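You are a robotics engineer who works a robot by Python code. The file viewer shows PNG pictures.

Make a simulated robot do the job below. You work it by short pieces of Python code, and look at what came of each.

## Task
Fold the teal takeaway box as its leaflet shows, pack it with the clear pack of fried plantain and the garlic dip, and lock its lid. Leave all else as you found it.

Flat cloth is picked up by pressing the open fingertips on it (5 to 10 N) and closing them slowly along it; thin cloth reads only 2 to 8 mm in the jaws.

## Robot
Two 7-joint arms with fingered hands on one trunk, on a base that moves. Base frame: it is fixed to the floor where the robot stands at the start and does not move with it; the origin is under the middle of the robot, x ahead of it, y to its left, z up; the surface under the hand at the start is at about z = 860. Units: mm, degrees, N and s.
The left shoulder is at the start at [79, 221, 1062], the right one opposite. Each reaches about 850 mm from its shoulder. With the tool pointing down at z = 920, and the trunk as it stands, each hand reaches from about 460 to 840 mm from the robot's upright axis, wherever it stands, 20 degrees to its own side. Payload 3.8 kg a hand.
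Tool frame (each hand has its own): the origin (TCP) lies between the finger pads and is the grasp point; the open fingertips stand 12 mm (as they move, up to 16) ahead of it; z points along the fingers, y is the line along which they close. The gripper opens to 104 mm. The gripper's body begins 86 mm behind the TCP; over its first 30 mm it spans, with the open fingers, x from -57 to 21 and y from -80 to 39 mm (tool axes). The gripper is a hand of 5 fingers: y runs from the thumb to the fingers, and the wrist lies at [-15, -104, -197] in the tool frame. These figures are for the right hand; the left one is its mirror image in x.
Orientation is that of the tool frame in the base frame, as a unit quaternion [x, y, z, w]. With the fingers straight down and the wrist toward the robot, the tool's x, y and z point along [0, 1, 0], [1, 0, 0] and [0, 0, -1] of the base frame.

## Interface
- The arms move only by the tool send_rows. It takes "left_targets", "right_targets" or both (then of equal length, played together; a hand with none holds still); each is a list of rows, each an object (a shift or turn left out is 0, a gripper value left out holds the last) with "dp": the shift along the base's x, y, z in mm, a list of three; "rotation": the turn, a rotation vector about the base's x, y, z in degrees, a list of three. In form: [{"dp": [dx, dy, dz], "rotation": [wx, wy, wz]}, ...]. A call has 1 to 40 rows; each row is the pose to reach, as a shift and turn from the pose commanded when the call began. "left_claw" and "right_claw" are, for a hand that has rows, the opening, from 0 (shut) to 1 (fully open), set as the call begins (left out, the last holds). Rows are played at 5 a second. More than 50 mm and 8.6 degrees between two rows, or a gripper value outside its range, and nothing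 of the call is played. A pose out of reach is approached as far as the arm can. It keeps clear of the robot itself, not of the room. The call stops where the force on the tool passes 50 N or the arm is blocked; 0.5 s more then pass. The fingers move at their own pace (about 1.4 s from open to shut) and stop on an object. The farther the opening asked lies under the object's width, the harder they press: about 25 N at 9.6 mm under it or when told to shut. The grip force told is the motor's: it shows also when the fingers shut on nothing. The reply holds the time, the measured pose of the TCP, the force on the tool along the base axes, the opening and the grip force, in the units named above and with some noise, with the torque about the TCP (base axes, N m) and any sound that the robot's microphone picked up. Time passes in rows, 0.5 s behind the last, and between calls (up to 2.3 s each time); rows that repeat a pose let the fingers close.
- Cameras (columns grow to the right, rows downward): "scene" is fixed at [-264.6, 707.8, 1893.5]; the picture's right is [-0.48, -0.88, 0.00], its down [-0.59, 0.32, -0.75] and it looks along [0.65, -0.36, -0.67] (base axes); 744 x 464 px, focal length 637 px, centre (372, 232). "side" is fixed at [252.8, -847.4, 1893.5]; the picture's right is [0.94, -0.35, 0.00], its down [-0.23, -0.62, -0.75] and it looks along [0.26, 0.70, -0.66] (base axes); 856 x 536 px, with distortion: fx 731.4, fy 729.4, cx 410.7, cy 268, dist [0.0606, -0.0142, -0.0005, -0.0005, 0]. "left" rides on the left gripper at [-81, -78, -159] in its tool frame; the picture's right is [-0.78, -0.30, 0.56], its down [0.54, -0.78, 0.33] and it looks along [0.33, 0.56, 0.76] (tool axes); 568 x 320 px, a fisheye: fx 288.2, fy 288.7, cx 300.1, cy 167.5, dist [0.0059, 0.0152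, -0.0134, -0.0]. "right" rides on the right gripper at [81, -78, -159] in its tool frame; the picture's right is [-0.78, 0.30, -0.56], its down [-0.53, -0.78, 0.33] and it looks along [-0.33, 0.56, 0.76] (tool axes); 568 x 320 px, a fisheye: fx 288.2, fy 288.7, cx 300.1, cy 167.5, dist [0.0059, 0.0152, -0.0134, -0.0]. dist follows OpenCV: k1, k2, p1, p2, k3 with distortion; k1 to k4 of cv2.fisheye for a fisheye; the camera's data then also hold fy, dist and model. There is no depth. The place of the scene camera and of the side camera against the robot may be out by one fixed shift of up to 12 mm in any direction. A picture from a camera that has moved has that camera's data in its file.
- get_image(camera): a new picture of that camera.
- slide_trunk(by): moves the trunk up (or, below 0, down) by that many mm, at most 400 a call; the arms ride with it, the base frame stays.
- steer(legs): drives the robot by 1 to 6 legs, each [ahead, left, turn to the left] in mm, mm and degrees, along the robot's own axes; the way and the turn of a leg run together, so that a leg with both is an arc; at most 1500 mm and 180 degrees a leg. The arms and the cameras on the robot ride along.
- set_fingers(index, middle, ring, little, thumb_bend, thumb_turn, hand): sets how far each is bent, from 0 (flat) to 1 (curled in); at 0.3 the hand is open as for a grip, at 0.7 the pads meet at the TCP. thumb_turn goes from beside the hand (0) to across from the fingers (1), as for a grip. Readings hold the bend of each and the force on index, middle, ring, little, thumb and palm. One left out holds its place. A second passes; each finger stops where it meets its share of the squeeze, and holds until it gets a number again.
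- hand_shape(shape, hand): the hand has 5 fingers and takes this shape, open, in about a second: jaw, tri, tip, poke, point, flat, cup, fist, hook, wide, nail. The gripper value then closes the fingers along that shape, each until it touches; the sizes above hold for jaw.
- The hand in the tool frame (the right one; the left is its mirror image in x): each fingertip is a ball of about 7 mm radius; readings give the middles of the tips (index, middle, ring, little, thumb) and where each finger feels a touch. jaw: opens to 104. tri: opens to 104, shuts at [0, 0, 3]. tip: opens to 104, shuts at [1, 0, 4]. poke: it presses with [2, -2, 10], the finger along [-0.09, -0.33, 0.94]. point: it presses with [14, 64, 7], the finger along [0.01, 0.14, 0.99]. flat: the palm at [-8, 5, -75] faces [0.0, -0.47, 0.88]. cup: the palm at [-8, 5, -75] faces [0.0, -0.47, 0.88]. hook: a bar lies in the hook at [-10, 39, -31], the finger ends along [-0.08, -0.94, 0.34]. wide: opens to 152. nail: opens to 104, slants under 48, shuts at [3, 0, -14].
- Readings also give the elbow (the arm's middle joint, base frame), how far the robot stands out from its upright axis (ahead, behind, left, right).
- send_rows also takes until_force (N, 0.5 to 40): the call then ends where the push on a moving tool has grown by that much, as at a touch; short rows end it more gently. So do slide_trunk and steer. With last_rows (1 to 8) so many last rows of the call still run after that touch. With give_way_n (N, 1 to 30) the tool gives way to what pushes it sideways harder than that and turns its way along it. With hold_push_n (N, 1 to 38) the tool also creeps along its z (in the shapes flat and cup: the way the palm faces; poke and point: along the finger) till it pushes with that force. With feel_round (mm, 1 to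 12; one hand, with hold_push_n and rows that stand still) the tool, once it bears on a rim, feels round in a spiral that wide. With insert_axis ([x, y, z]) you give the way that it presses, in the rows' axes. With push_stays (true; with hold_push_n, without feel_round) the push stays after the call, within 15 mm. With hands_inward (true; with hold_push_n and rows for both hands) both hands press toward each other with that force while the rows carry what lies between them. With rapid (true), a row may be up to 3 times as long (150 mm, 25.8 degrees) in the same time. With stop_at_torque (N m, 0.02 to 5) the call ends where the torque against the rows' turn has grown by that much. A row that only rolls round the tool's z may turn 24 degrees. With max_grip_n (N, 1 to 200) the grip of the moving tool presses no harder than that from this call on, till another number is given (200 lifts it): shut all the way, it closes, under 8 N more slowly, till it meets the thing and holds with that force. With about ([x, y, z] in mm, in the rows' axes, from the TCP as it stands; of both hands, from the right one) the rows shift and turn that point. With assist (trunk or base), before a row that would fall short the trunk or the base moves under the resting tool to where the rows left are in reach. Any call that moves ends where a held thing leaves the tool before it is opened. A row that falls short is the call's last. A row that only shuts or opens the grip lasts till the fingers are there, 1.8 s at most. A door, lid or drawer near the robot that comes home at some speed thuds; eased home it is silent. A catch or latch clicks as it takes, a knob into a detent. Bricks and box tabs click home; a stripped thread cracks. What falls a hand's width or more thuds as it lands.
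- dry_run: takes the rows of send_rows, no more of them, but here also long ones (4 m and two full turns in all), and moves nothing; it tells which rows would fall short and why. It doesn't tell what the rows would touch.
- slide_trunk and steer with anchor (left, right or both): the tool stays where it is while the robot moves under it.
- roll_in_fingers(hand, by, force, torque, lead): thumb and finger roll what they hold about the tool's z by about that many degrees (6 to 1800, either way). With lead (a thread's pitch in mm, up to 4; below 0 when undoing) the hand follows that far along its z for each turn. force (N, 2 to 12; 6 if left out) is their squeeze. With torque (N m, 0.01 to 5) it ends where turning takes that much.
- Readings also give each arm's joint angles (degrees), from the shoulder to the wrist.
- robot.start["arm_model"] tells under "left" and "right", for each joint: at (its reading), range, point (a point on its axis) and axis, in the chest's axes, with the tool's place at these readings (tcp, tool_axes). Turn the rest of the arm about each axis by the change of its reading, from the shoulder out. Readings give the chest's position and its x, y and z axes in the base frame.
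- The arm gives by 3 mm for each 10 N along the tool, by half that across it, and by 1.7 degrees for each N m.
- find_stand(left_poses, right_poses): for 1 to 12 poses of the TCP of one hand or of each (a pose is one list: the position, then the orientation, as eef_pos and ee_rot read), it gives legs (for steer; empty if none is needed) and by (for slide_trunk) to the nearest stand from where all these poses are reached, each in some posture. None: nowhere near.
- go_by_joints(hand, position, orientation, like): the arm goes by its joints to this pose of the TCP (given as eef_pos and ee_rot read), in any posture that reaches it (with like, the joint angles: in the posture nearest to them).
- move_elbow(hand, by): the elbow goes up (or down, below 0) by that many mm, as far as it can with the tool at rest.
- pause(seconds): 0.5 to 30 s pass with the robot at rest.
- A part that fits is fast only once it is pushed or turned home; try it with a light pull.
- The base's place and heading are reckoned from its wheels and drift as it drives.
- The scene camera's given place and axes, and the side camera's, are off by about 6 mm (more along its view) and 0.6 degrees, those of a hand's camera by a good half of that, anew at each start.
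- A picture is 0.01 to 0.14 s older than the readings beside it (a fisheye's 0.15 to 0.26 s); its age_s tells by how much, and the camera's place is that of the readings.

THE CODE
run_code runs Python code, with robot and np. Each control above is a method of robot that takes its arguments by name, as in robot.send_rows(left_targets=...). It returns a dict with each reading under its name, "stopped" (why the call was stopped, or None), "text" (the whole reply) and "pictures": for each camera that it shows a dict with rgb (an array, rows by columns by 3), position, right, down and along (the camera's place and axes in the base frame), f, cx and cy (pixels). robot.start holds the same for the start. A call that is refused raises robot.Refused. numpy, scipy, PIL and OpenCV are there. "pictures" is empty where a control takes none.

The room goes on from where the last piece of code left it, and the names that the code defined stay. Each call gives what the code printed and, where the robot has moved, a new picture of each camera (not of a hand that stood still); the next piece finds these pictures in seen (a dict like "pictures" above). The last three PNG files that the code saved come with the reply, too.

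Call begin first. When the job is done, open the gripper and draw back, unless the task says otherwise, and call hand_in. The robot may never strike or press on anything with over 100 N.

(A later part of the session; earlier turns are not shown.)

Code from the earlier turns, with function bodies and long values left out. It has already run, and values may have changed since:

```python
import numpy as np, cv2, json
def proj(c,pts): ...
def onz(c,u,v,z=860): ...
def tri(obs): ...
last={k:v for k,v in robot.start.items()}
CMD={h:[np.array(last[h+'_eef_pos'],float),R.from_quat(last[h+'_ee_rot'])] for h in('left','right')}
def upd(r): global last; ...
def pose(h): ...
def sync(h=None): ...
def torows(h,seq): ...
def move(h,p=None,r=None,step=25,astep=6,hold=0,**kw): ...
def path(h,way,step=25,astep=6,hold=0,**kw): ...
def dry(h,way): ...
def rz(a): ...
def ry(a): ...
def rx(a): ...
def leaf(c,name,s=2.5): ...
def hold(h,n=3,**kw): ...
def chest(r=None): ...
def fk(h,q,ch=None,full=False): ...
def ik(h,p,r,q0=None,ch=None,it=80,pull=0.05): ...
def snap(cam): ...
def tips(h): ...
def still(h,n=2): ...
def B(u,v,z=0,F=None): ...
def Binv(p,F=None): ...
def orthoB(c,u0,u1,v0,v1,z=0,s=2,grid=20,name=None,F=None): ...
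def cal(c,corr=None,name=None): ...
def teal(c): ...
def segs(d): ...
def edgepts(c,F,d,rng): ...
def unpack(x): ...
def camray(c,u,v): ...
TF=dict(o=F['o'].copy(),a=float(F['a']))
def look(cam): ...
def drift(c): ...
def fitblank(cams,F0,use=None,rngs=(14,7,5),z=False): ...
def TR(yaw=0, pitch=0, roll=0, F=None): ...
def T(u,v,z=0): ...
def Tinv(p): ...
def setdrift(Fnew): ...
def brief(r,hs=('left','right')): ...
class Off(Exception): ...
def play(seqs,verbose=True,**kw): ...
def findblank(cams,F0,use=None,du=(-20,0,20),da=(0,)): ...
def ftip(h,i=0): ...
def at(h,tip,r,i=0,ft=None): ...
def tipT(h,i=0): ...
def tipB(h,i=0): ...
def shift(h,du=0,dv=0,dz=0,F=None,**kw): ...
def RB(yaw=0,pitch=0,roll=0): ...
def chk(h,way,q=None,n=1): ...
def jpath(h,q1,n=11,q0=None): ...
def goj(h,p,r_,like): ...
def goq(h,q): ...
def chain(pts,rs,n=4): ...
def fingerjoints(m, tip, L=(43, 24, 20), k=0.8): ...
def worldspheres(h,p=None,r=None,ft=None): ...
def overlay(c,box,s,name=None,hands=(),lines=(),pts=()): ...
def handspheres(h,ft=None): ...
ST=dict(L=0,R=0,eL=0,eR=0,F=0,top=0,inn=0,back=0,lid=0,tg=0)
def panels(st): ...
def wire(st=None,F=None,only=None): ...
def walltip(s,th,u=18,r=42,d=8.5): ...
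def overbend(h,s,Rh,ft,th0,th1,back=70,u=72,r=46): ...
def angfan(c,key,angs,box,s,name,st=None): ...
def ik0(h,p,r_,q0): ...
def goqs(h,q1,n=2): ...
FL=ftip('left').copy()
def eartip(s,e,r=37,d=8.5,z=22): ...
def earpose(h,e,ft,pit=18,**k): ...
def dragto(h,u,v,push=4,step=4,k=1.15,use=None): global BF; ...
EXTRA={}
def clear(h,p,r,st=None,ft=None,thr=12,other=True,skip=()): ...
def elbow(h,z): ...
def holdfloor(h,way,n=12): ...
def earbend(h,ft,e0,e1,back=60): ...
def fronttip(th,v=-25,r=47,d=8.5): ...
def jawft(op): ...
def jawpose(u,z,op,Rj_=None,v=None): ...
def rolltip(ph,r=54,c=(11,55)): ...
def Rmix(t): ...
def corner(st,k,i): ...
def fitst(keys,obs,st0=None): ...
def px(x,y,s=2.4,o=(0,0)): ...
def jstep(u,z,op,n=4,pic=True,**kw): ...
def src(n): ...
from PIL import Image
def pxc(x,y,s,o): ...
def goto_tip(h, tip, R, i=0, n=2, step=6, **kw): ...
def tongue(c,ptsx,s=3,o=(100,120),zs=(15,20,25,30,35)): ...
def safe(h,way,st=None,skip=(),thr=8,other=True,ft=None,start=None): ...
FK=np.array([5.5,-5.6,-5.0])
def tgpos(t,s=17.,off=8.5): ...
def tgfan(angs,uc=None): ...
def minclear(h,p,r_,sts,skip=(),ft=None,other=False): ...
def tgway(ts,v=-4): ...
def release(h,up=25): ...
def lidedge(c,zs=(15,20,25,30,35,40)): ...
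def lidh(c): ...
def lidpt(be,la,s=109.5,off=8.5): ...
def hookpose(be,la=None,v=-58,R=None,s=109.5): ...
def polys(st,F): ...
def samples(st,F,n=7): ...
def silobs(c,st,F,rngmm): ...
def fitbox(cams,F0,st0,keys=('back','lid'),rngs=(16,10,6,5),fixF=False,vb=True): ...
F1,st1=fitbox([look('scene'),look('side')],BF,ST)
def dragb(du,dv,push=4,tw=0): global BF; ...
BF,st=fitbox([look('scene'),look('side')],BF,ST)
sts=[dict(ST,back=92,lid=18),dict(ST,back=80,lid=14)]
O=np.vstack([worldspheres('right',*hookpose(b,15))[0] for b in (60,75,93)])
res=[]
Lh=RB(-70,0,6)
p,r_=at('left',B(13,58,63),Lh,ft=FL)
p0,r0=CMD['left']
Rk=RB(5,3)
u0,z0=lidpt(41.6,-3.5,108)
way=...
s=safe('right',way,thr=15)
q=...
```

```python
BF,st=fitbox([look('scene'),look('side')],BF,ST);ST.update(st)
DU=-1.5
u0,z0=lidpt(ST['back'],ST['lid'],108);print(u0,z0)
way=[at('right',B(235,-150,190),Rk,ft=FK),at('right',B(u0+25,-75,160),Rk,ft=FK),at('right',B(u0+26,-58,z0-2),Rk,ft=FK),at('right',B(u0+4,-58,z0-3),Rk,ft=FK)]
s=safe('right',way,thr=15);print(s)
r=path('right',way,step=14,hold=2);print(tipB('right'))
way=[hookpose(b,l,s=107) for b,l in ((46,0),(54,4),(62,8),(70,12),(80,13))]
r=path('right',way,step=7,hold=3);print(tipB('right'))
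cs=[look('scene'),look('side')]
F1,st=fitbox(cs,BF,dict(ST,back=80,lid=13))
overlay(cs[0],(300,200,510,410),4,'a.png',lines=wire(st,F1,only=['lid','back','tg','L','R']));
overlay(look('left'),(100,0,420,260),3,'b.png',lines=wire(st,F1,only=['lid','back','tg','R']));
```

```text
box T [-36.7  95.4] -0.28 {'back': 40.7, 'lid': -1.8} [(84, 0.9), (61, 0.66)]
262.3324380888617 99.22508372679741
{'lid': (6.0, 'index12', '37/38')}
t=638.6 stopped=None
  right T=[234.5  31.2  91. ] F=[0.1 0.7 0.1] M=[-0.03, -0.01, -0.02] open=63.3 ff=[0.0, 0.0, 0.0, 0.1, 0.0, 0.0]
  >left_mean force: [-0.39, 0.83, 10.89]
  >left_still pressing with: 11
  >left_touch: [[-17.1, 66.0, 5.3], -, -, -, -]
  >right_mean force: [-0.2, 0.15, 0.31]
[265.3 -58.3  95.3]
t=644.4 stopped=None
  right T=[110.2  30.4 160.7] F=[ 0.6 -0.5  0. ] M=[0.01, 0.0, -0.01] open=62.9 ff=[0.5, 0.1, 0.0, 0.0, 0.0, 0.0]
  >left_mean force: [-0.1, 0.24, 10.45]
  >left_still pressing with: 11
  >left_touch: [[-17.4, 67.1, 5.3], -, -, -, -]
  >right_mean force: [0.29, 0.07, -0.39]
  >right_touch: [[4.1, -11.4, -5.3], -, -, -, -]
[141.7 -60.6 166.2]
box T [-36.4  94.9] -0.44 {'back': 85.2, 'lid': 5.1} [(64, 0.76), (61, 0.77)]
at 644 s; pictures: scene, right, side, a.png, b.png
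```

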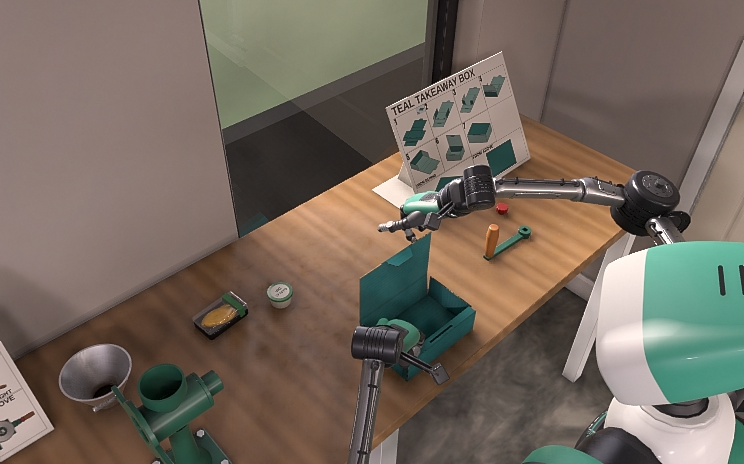

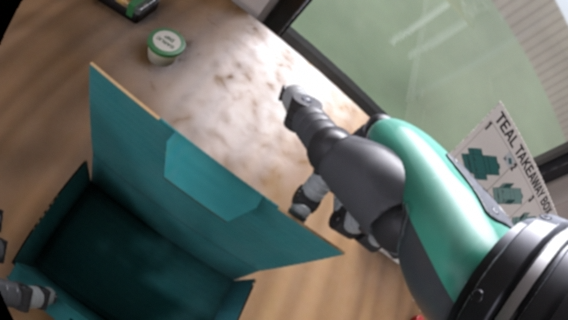

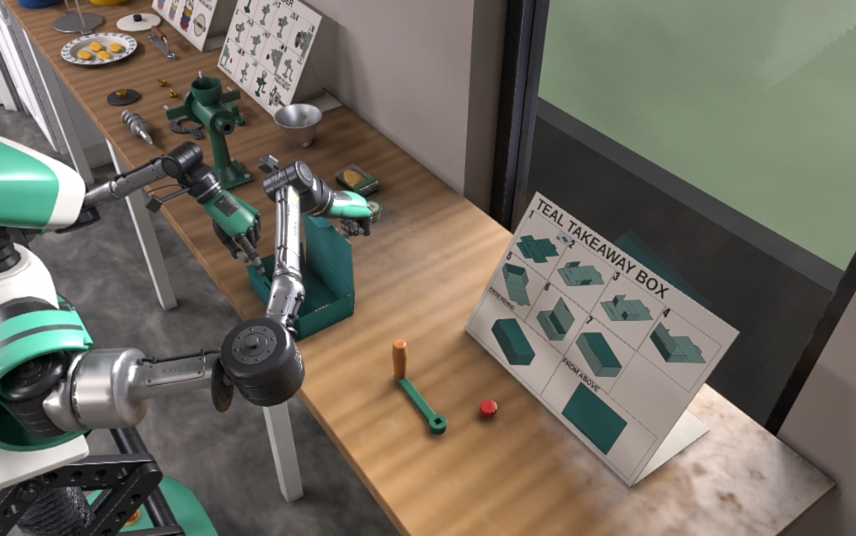

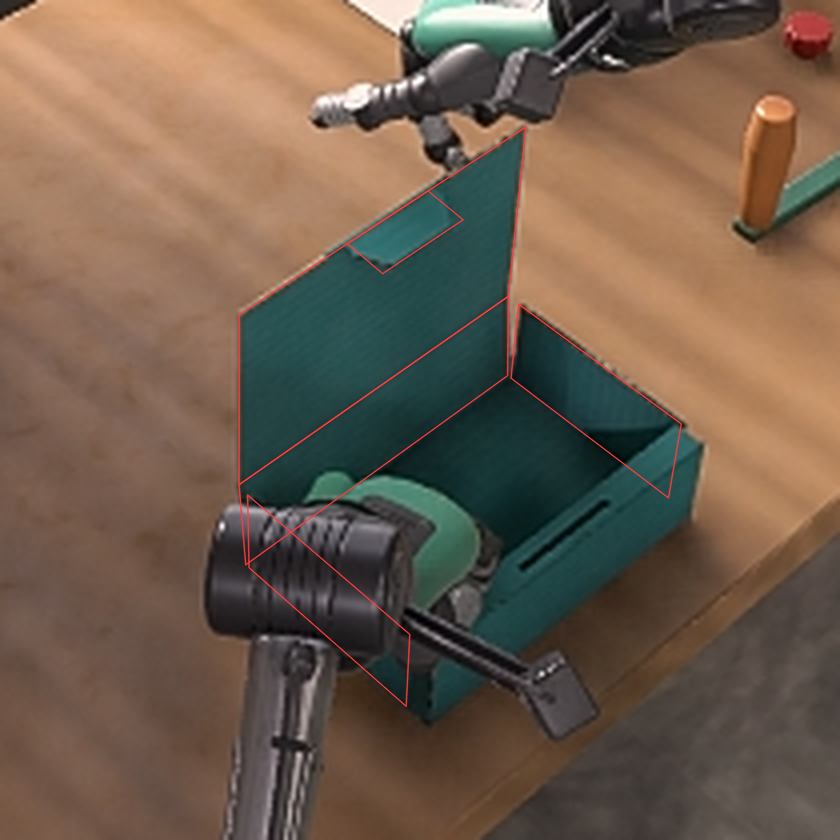

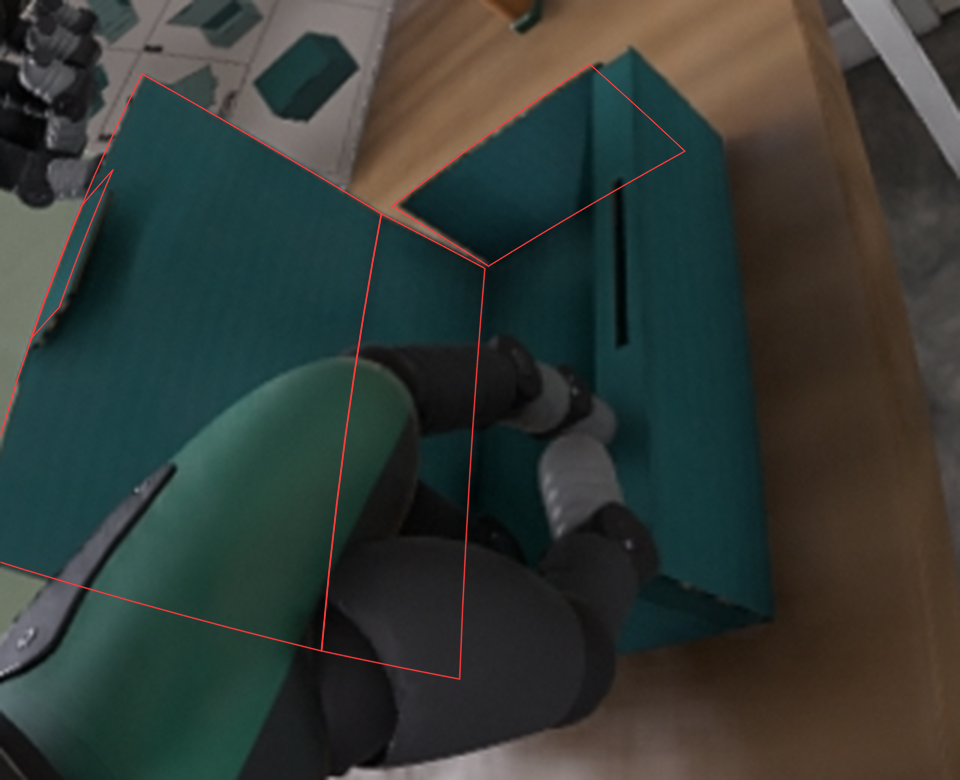

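```python
way=[hookpose(b,l,s=107) for b,l in ((86,12),(92,12),(92,20))]
r=path('right',way,step=4,hold=5);print(tipB('right'))
cs=[look('scene'),look('side')]
F1,st=fitbox(cs,BF,dict(ST,back=91,lid=15))
overlay(cs[0],(300,200,510,410),4,'a.png');
overlay(look('left'),(100,0,420,260),3,'b.png',lines=wire(st,F1,only=['lid','back','tg','R']));
upd(robot.pause(seconds=2))
way=[hookpose(b,l,s=107) for b,l in ((88,10),(78,6),(68,3),(60,0),(55,0))]
r=path('right',way,step=7,hold=2);print(tipB('right'))
F1,st=fitbox([look('scene'),look('side')],BF,dict(ST,back=60,lid=0))
```

```text
t=648.5 stopped=None
  right T=[ 63.9  31.2 154.1] F=[ 0.7 -0.2  0.4] M=[0.02, -0.02, -0.01] open=63.8 ff=[0.8, 0.0, 0.0, 0.0, 0.0, 0.0]
  >left_mean force: [-0.39, 0.44, 10.95]
  >left_still pressing with: 11
  >left_touch: [[-17.5, 67.7, 5.2], -, -, -, -]
  >right_mean force: [0.66, 0.09, 0.5]
  >right_touch: [[8.2, -11.6, 0.3], -, -, -, -]
[ 92.6 -58.7 159.4]
box T [-36.9  94.6] -0.45 {'back': 93.0, 'lid': 20.2} [(61, 0.68), (63, 0.79)]
t=656.0 stopped=None
  right T=[198.2  31.3 124.9] F=[ 0.1 -0.7  0.7] M=[-0.02, -0.02, 0.0] open=63.8 ff=[0.0, 0.0, 0.1, 0.0, 0.0, 0.0]
  >left_mean force: [-0.11, 1.07, 11.09]
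  >left_still pressing with: 11
  >left_touch: [[-18.0, 66.6, 4.9], -, -, -, -]
  >right_mean force: [0.38, -0.33, 0.04]
[228.4 -57.9 130.8]
box T [-37.   94.2] -0.36 {'back': 68.0, 'lid': 5.7} [(76, 0.83), (53, 0.73)]
at 656 s; pictures: scene, right, left, side, a.png, b.png
```

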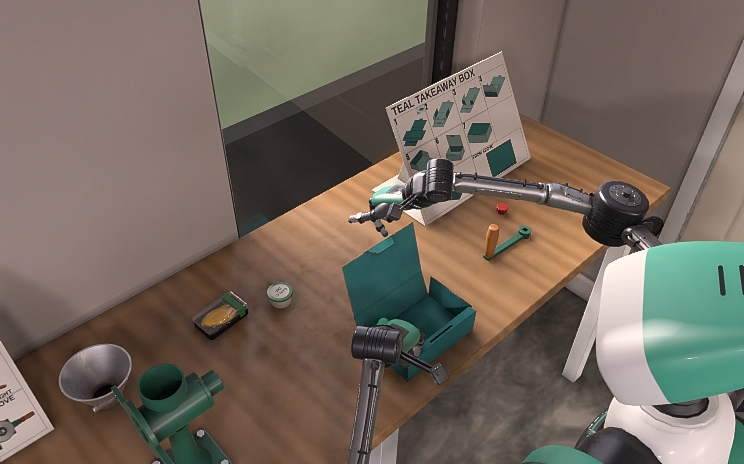

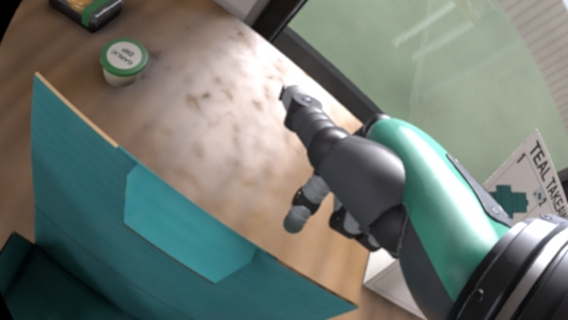

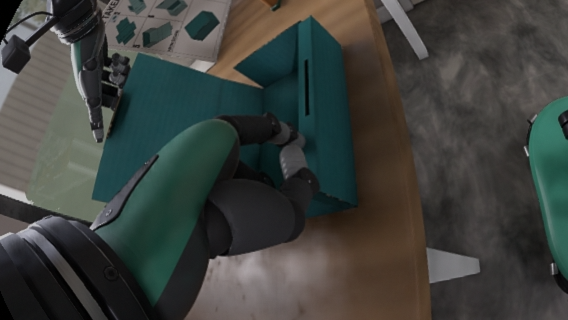

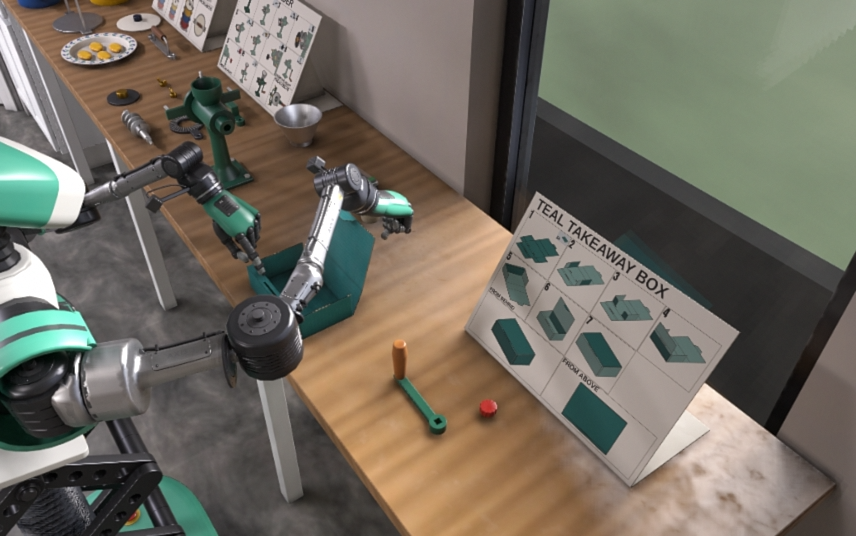

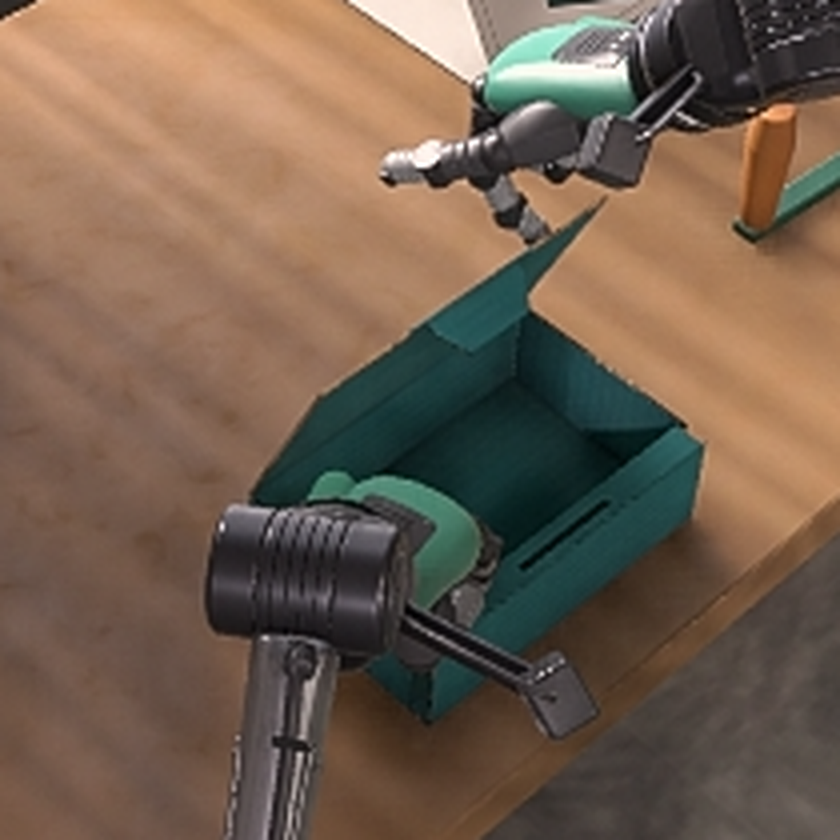

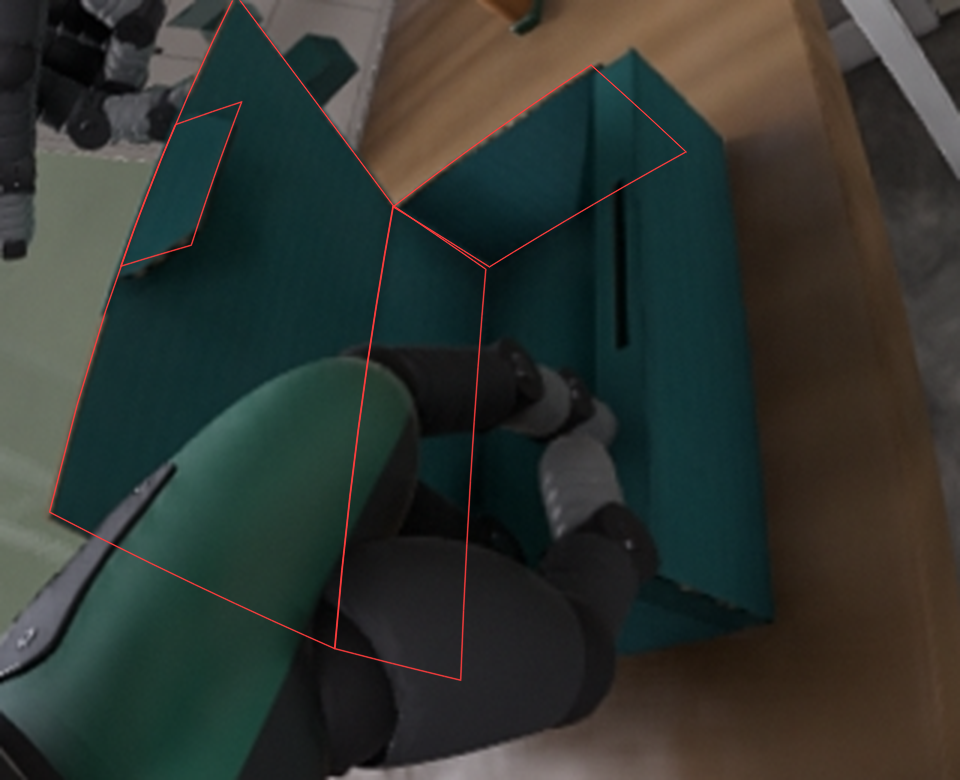

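```python
BF=F1;ST.update(st)
way=[at('right',B(235,-65,200),Rk,ft=FK),at('right',B(215,-190,215),Rk,ft=FK),at('right',B(60,-260,200),RB(15,5),ft=FK)]
s=safe('right',way,thr=20);print(s)
r=path('right',way,step=20,hold=1,verbose=False);sync('right')
for n in (6,2): r=hold('left',5,hold_push_n=n,push_stays=True,verbose=False)
sync('left');r=shift('left',dz=8,step=1.5,hold=1);r=shift('left',dz=50,step=15,hold=2,verbose=False);sync('left')
r=move('left',T(30,300,190),TR(-20,0),step=22,hold=1,verbose=False)
r=upd(robot.hand_shape(shape='jaw',hand='left'))
r=hold('left',8,left_claw=1.0,verbose=False)
r=move('left',T(170,340,150),TR(0,10),step=22,hold=3);sync('left')
upd(robot.pause(seconds=0.6))
BF,st=fitbox([look('scene'),look('side')],BF,ST);ST.update(st)
cl=look('left');overlay(cl,(0,0,568,320),2.5,'a.png');
```

```text
{}
t=664.4 stopped=None
  left T=[-32.7 216.5  69.7] F=[-0.6  0.2 -0.4] M=[0.01, -0.03, -0.02] open=96.0 ff=[0.0, 0.0, 0.0, 0.1, 0.0, 0.1]
t=672.9 stopped=None
  left T=[170.3 340.1 150. ] F=[0.9 0.7 0. ] M=[-0.02, -0.01, -0.02] open=96.5 ff=[0.0, 0.0, 0.0, 0.1, 0.1, 0.1]
  >left_mean force: [0.47, 0.44, 0.07]
  >right_mean force: [0.23, 0.14, 0.04]
box T [-40.  99.] -1.18 {'back': 66.0, 'lid': 6.6} [(93, 0.81), (66, 0.81)]
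at 675 s; pictures: scene, right, left, side, a.png
```

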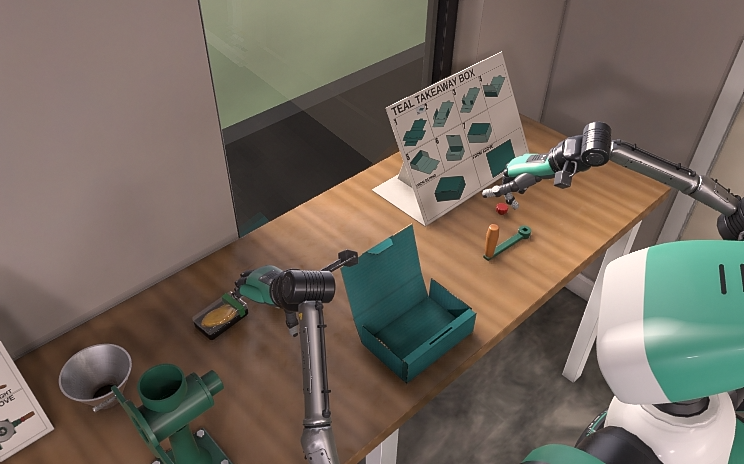

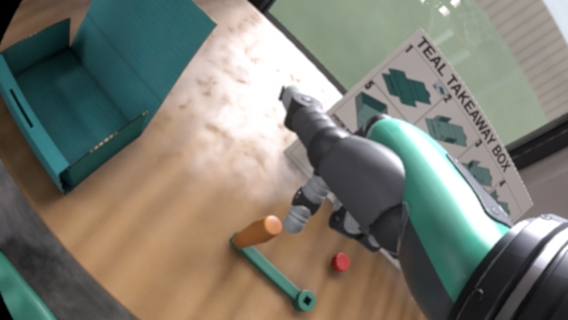

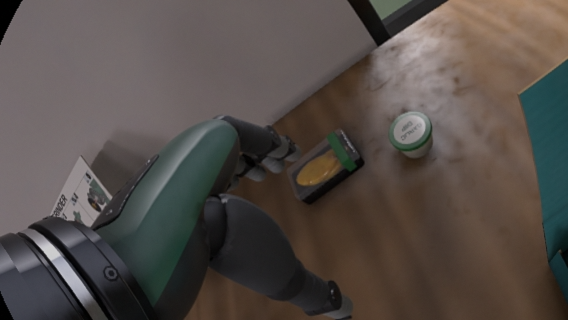

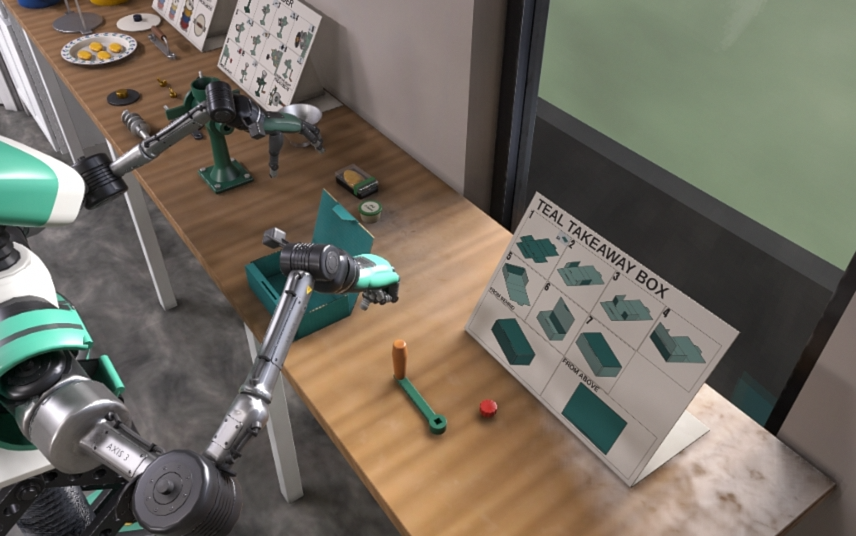

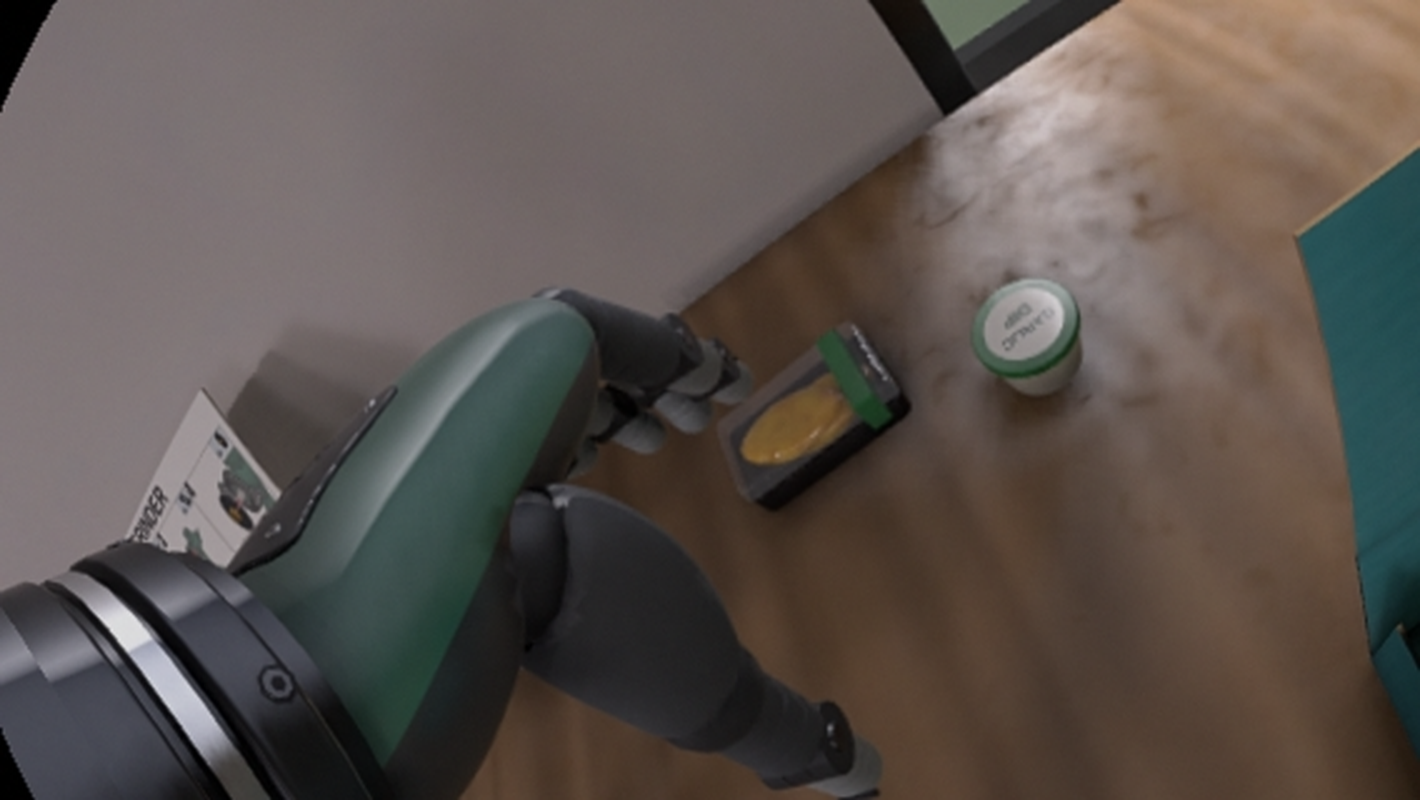

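```python
cr=look('right');overlay(cr,(0,160,200,320),5,'a.png');
for z in (150,250,350): print(z,[Tinv(onz(cr,x,y,z=z))[:2].round(0).tolist() for x,y in((2,257),(30,287),(55,318))])
print('axis',Tinv(np.array([-96.5,113.6,0])), last['text'].split('stands out')[1][:40])
cs=look('side');csn=look('scene')
ims=[overlay(cl,(270,100,450,220),5),overlay(cs,(320,150,410,230),7.5)]
Image.fromarray(np.hstack(ims)).save('b.png')
```

```text
150 [[-290.0, 263.0], [-276.0, 122.0], [-285.0, -6.0]]
250 [[-270.0, 227.0], [-257.0, 99.0], [-266.0, -17.0]]
350 [[-250.0, 191.0], [-239.0, 76.0], [-246.0, -27.0]]
axis [-497.7  119.6 -861.7] : [740.0, 390.0, 459.0, 569.0]
chest pos
at 678 s; pictures: a.png, b.png
```

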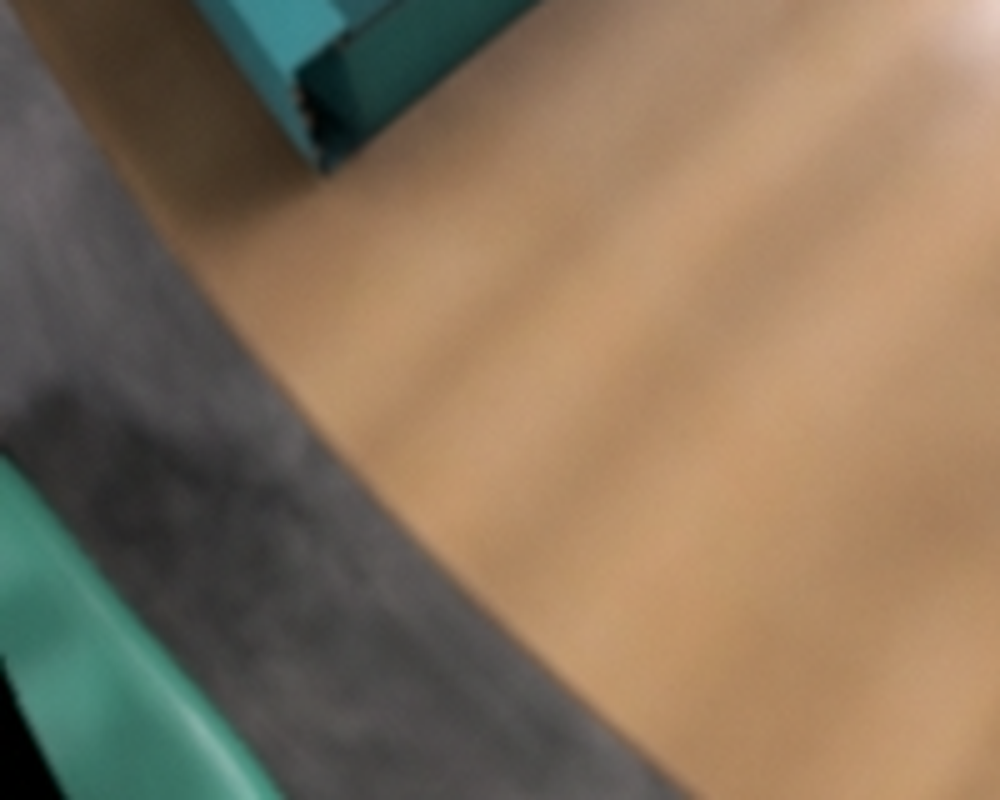

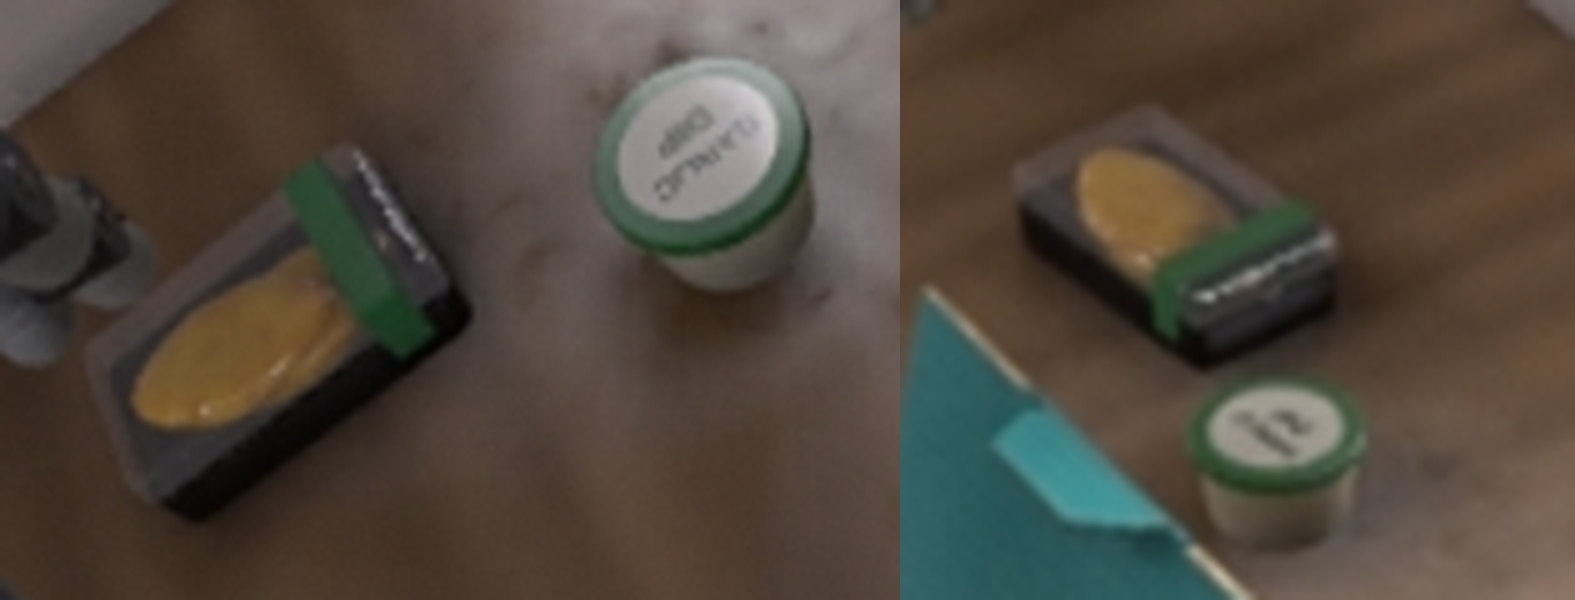

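```python
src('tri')
L5=lambda x,y:pxc(x,y,5,(270,100));S7=lambda x,y:pxc(x,y,7.5,(320,150))
for nm,a,b in (('top FL',(82,348),(250,100)),('top NL',(145,497),(112,175)),('top FR',(348,140),(438,232)),('bot NR',(472,318),(305,368)),('bot NL',(197,521),(125,245)),('dip',(700,147),(376,425))):
    t=tri([(cl,*L5(*a)),(cs,*S7(*b))]);print(nm,Tinv(t[0]) if isinstance(t,tuple) else Tinv(t),t[1] if isinstance(t,tuple) else '')
for a in ((472,318),(197,521)):print(Tinv(onz(cl,*L5(*a),z=859.7)))
```

```text
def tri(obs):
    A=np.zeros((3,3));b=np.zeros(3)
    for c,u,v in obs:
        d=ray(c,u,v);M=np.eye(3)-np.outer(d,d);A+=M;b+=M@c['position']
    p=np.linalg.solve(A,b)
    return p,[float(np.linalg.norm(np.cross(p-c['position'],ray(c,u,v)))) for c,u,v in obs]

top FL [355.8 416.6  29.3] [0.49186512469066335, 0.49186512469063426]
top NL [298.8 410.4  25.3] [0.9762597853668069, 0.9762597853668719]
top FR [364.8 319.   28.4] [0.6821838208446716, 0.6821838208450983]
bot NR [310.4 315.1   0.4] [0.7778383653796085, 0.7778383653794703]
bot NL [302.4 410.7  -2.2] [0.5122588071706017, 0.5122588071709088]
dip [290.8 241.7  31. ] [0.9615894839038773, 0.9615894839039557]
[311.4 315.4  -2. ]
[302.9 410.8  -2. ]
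at 678 s; pictures: none, as the robot has not moved
```

```python
print(Tinv(pose('right')[0]))
r=shift('right',du=-55,dz=10,step=20,hold=1,verbose=False)
pl=pose('left')
r=upd(robot.steer(legs=[[100,0,0]]));sync();print(r['stopped'],[l for l in r['text'].split('\n') if 'heading' in l or 'heard' in l])
r=move('left',*pl,step=20,hold=3,verbose=False);upd(robot.pause(seconds=0.6));sync()
cl2=look('left')
def dipc(c,guess,z=31):
    im=c['rgb'].astype(float);uv=proj(c,guess)[0];x0,y0=int(uv[0]),int(uv[1]);R=int(34*c['f']/np.linalg.norm(guess-c['position']))
    sub=im[y0-R:y0+R,x0-R:x0+R];g=(sub[...,1]-sub[...,0]>8)&(sub[...,1]-sub[...,2]>2)
    ys,xs=np.nonzero(g);P=np.array([Tinv(onz(c,x+x0-R,y+y0-R,z=861.7+z)) for x,y in zip(xs,ys)])[:,:2].astype(np.float32)
    hull=cv2.convexHull(P)[:,0];e=cv2.fitEllipse(hull);return np.round(e[0],1),np.round(e[1],1)
print(dipc(cl,T(291,242,31)),dipc(cl2,T(291,242,31)))
def rectT(u,v,a,du,dv,z): return [T(u,v,z)+rz(TF['a']+a).apply([s*du/2,t*dv/2,0]) for s,t in((1,1),(1,-1),(-1,-1),(-1,1),(1,1))]
overlay(cl2,(270,100,450,220),5,'a.png',lines=[rectT(333,365,5,56,98,28),rectT(333,365,5,54,96,-2)],pts=[T(291,241.7,31)]);
```

```text
[  29.4 -170.1  193.3]
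None ['robot x, y, heading: [-3.5, 140.8, 14.6]']
(array([287.1, 243.3]), array([51.2, 54.5])) (array([286.8, 242.8]), array([50.9, 54.6]))
at 686 s; pictures: scene, right, side, a.png
```

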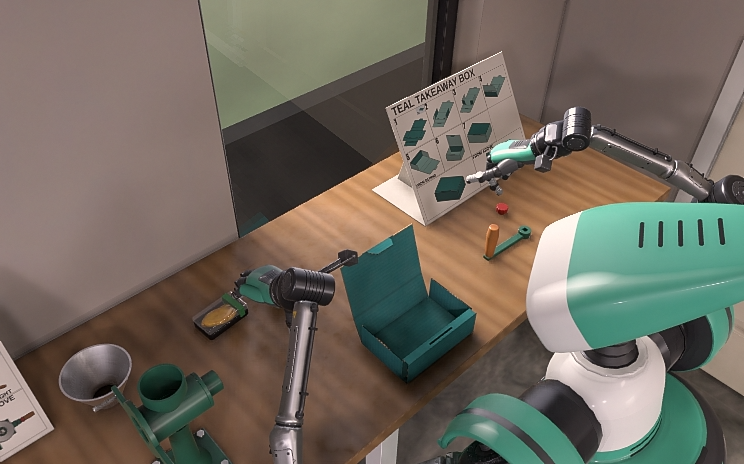

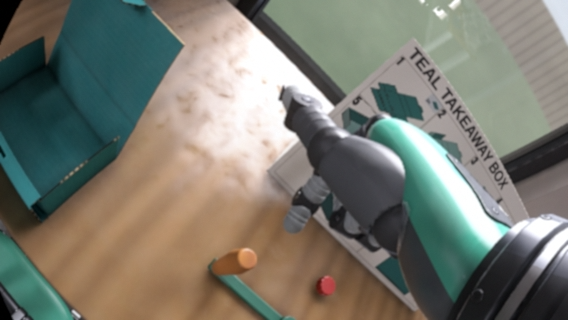

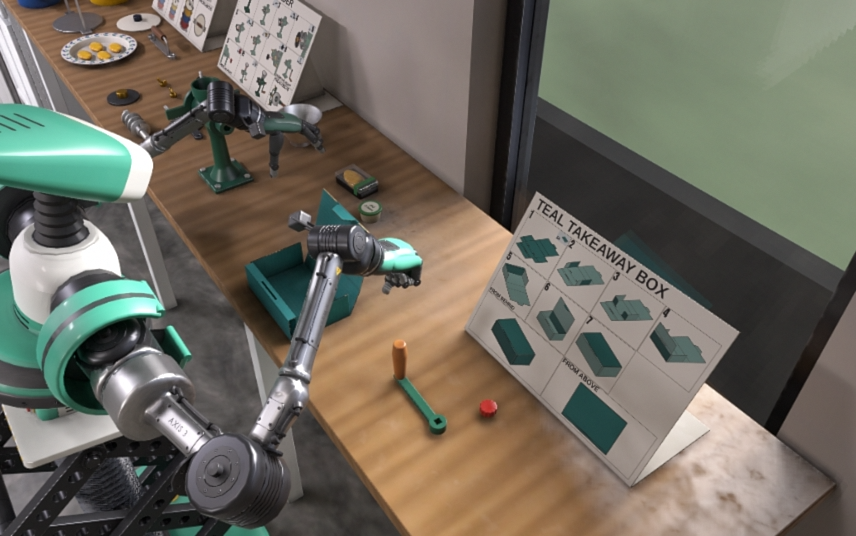

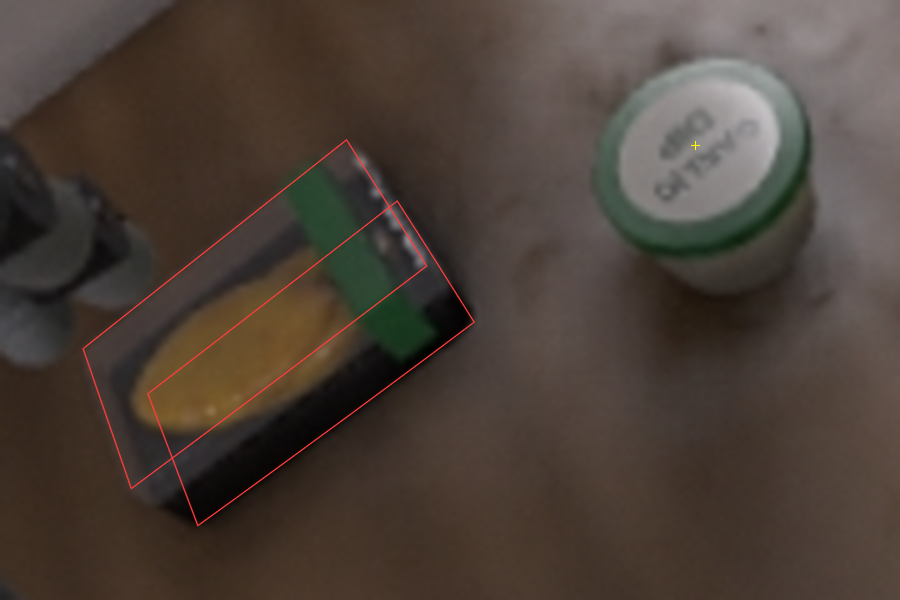

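```python
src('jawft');print(last['left_fingertips'],last['left_opening'])
def jawL(op):
    f=np.array(jawft(op),float).copy();f[:,0]*=-1;return f
EXTRA.update(dip=(290,242,26,32),grinder=(130,560,90,260),funnel=(340,640,70,110))
print(EXTRA)
csn=look('scene');cs=look('side')
BF,st=fitbox([csn,cs],BF,ST);ST.update(st)
for nm,a,b in (('funnel',(95,372),(297,118)),('grinder',(165,381),(206,81))):
    t=tri([(csn,*a),(cs,*b)]);print(nm,Tinv(t[0]),t[1])
q=last['left_joint angles']
for w in ((T(333,363,100),TR(5,0)),(T(333,363,17),TR(5,0)),(T(250,330,190),TR(5,0)),(B(60,100,190),RB(0,0)),(B(80,25,110),RB(0,0)),(B(80,25,19),RB(0,0))):
    print(clear('left',*w,ft=jawL(84),thr=15),end=' ');q=ik0('left',*w,q)
for u in (74,80,86):
  for pitch in (-8,0,8):
    print(u,pitch,[clear('left',B(u,25,z),RB(0,pitch),ft=jawL(68),thr=10,skip=('floor','TABLE')) for z in (19,40)])
```

```text
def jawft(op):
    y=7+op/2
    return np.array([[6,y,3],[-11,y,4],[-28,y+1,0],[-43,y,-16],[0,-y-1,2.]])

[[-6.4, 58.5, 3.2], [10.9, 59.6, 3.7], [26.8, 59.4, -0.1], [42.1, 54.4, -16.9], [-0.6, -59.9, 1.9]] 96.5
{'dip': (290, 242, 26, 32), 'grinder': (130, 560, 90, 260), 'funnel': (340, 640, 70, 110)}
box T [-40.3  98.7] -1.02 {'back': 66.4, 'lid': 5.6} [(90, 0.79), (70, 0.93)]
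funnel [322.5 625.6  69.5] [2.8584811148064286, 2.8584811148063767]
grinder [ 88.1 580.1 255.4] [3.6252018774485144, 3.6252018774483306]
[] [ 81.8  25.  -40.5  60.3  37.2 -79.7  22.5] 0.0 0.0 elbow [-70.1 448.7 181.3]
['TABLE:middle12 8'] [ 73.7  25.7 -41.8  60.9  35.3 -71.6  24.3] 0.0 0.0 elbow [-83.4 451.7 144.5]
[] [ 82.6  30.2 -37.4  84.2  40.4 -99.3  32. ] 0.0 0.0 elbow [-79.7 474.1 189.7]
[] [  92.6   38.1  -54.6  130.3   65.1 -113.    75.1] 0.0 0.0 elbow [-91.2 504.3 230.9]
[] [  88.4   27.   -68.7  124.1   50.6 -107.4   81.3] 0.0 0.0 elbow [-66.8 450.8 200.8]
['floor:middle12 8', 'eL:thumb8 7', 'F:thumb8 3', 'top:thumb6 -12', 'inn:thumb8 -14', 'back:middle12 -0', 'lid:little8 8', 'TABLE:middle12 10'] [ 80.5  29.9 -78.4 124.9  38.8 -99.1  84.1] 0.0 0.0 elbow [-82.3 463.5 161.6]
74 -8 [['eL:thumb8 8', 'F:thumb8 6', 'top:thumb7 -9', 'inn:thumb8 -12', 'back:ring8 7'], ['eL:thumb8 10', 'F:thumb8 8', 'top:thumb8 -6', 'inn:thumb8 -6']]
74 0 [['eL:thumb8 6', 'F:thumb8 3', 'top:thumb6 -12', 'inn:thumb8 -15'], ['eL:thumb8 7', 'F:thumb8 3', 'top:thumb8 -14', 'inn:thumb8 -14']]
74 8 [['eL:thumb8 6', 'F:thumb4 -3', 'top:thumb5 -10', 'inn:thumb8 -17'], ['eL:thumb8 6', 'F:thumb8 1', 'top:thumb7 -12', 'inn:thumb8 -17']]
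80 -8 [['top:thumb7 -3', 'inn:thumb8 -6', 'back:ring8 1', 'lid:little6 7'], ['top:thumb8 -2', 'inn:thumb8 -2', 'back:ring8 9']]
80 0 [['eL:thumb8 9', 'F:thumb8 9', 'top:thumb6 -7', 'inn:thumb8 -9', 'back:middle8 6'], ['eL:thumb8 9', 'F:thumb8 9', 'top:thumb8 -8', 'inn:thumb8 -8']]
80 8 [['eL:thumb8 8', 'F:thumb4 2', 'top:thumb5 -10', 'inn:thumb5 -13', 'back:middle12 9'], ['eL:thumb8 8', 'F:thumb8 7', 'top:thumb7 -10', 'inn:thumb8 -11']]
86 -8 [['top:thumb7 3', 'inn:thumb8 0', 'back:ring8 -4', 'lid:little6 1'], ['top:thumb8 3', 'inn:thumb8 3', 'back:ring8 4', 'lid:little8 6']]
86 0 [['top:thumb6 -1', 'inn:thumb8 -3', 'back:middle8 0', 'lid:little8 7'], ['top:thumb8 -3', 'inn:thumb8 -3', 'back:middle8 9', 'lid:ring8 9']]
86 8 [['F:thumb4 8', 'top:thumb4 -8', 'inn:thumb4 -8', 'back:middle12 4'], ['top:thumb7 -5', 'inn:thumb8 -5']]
at 688 s; pictures: none, as the robot has not moved
```

```python
print(Tinv(np.array(last['chest position'])) if 'chest position' in last else [k for k in last.keys()])
r=upd(robot.slide_trunk(by=100));sync();brief(r)
print([l for l in r['text'].split('\n') if 'chest' in l or 'joint angles' in l or 'trunk' in l])
q=last['left_joint angles']
for w in ((T(333,363,100),TR(5,-6)),(T(333,363,20),TR(5,-6)),(T(230,330,130),TR(5,-6)),(T(60,290,130),TR(0,-6)),(B(75,25,125),RB(0,-6)),(B(86,25,22),RB(0,-6)),(B(86,-58,26),RB(0,-6))):
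    print(clear('left',*w,ft=jawL(62),thr=15),end=' ');q=ik0('left',*w,q)
```

```text
[-374.4  121.6  254.7]
t=692.2 stopped=None
  left T=[170.1 339.5 250.3] F=[ 0.2  0.  -0.5] M=[0.01, 0.04, 0.03] open=96.5 ff=[0.0, 0.0, 0.0, 0.0, 0.0, 0.0]
  right T=[  72.2 -170.7  303. ] F=[-0.3 -0.1  0. ] M=[-0.01, 0.01, 0.02] open=63.8 ff=[0.0, 0.0, 0.0, 0.0, 0.0, 0.0]
['left_joint angles: [54.0, 38.3, -25.7, 109.1, 35.8, -92.9, 31.8]', 'right_joint angles: [71.2, 78.1, -40.5, 118.1, 82.0, -77.5, 23.3]', 'trunk travel left (down, up): [-291.0, 165.0]', 'chest position: [-9.6, 137.0, 1218.5]', 'chest axes: [[0.9656, 0.2491, -0.0746], [-0.2498, 0.9683, 0.0], [0.0723, 0.0186, 0.9972]]']
[] [ 80.2   9.9 -36.2  22.7  32.4 -63.5   9.8] 0.0 0.0 elbow [-80.6 374.7 306.7]
['TABLE:middle12 7'] [ 80.9   3.8 -46.    4.   42.9 -48.6   5.2] 9.7 0.7 elbow [-78.7 340.3 306.4]
[] [  17.4  -21.  -145.     4.   -49.2  113.  -170. ] 757.1 131.3 elbow [-331.2  221.2   89. ]
[] [ 153.8   11.2   38.4    4.    43.9  113.  -104.1] 762.4 149.9 elbow [-245.1  416.3  609.8]
[] [  72.2  -21.  -109.2    4.  -102.8   63.7 -170. ] 254.7 36.0 elbow [-128.5  211.1  246.4]
['floor:middle12 7', 'top:thumb7 4', 'inn:thumb8 2', 'back:middle8 -0', 'lid:little7 5', 'TABLE:middle12 9'] [  58.5  -21.   -81.2    4.   -76.4   62.8 -170. ] 222.8 55.1 elbow [-152.7  209.9  204.7]
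['floor:middle12 11', 'eR:thumb8 5', 'top:thumb8 3', 'inn:thumb8 2', 'back:middle8 1', 'lid:little7 5', 'TABLE:middle12 13'] [  98.7  -21.   -69.2    4.   -66.4   85.4 -170. ] 262.2 56.5 elbow [-107.1  211.4  384.9]
at 692 s; pictures: scene, right, left, side
```

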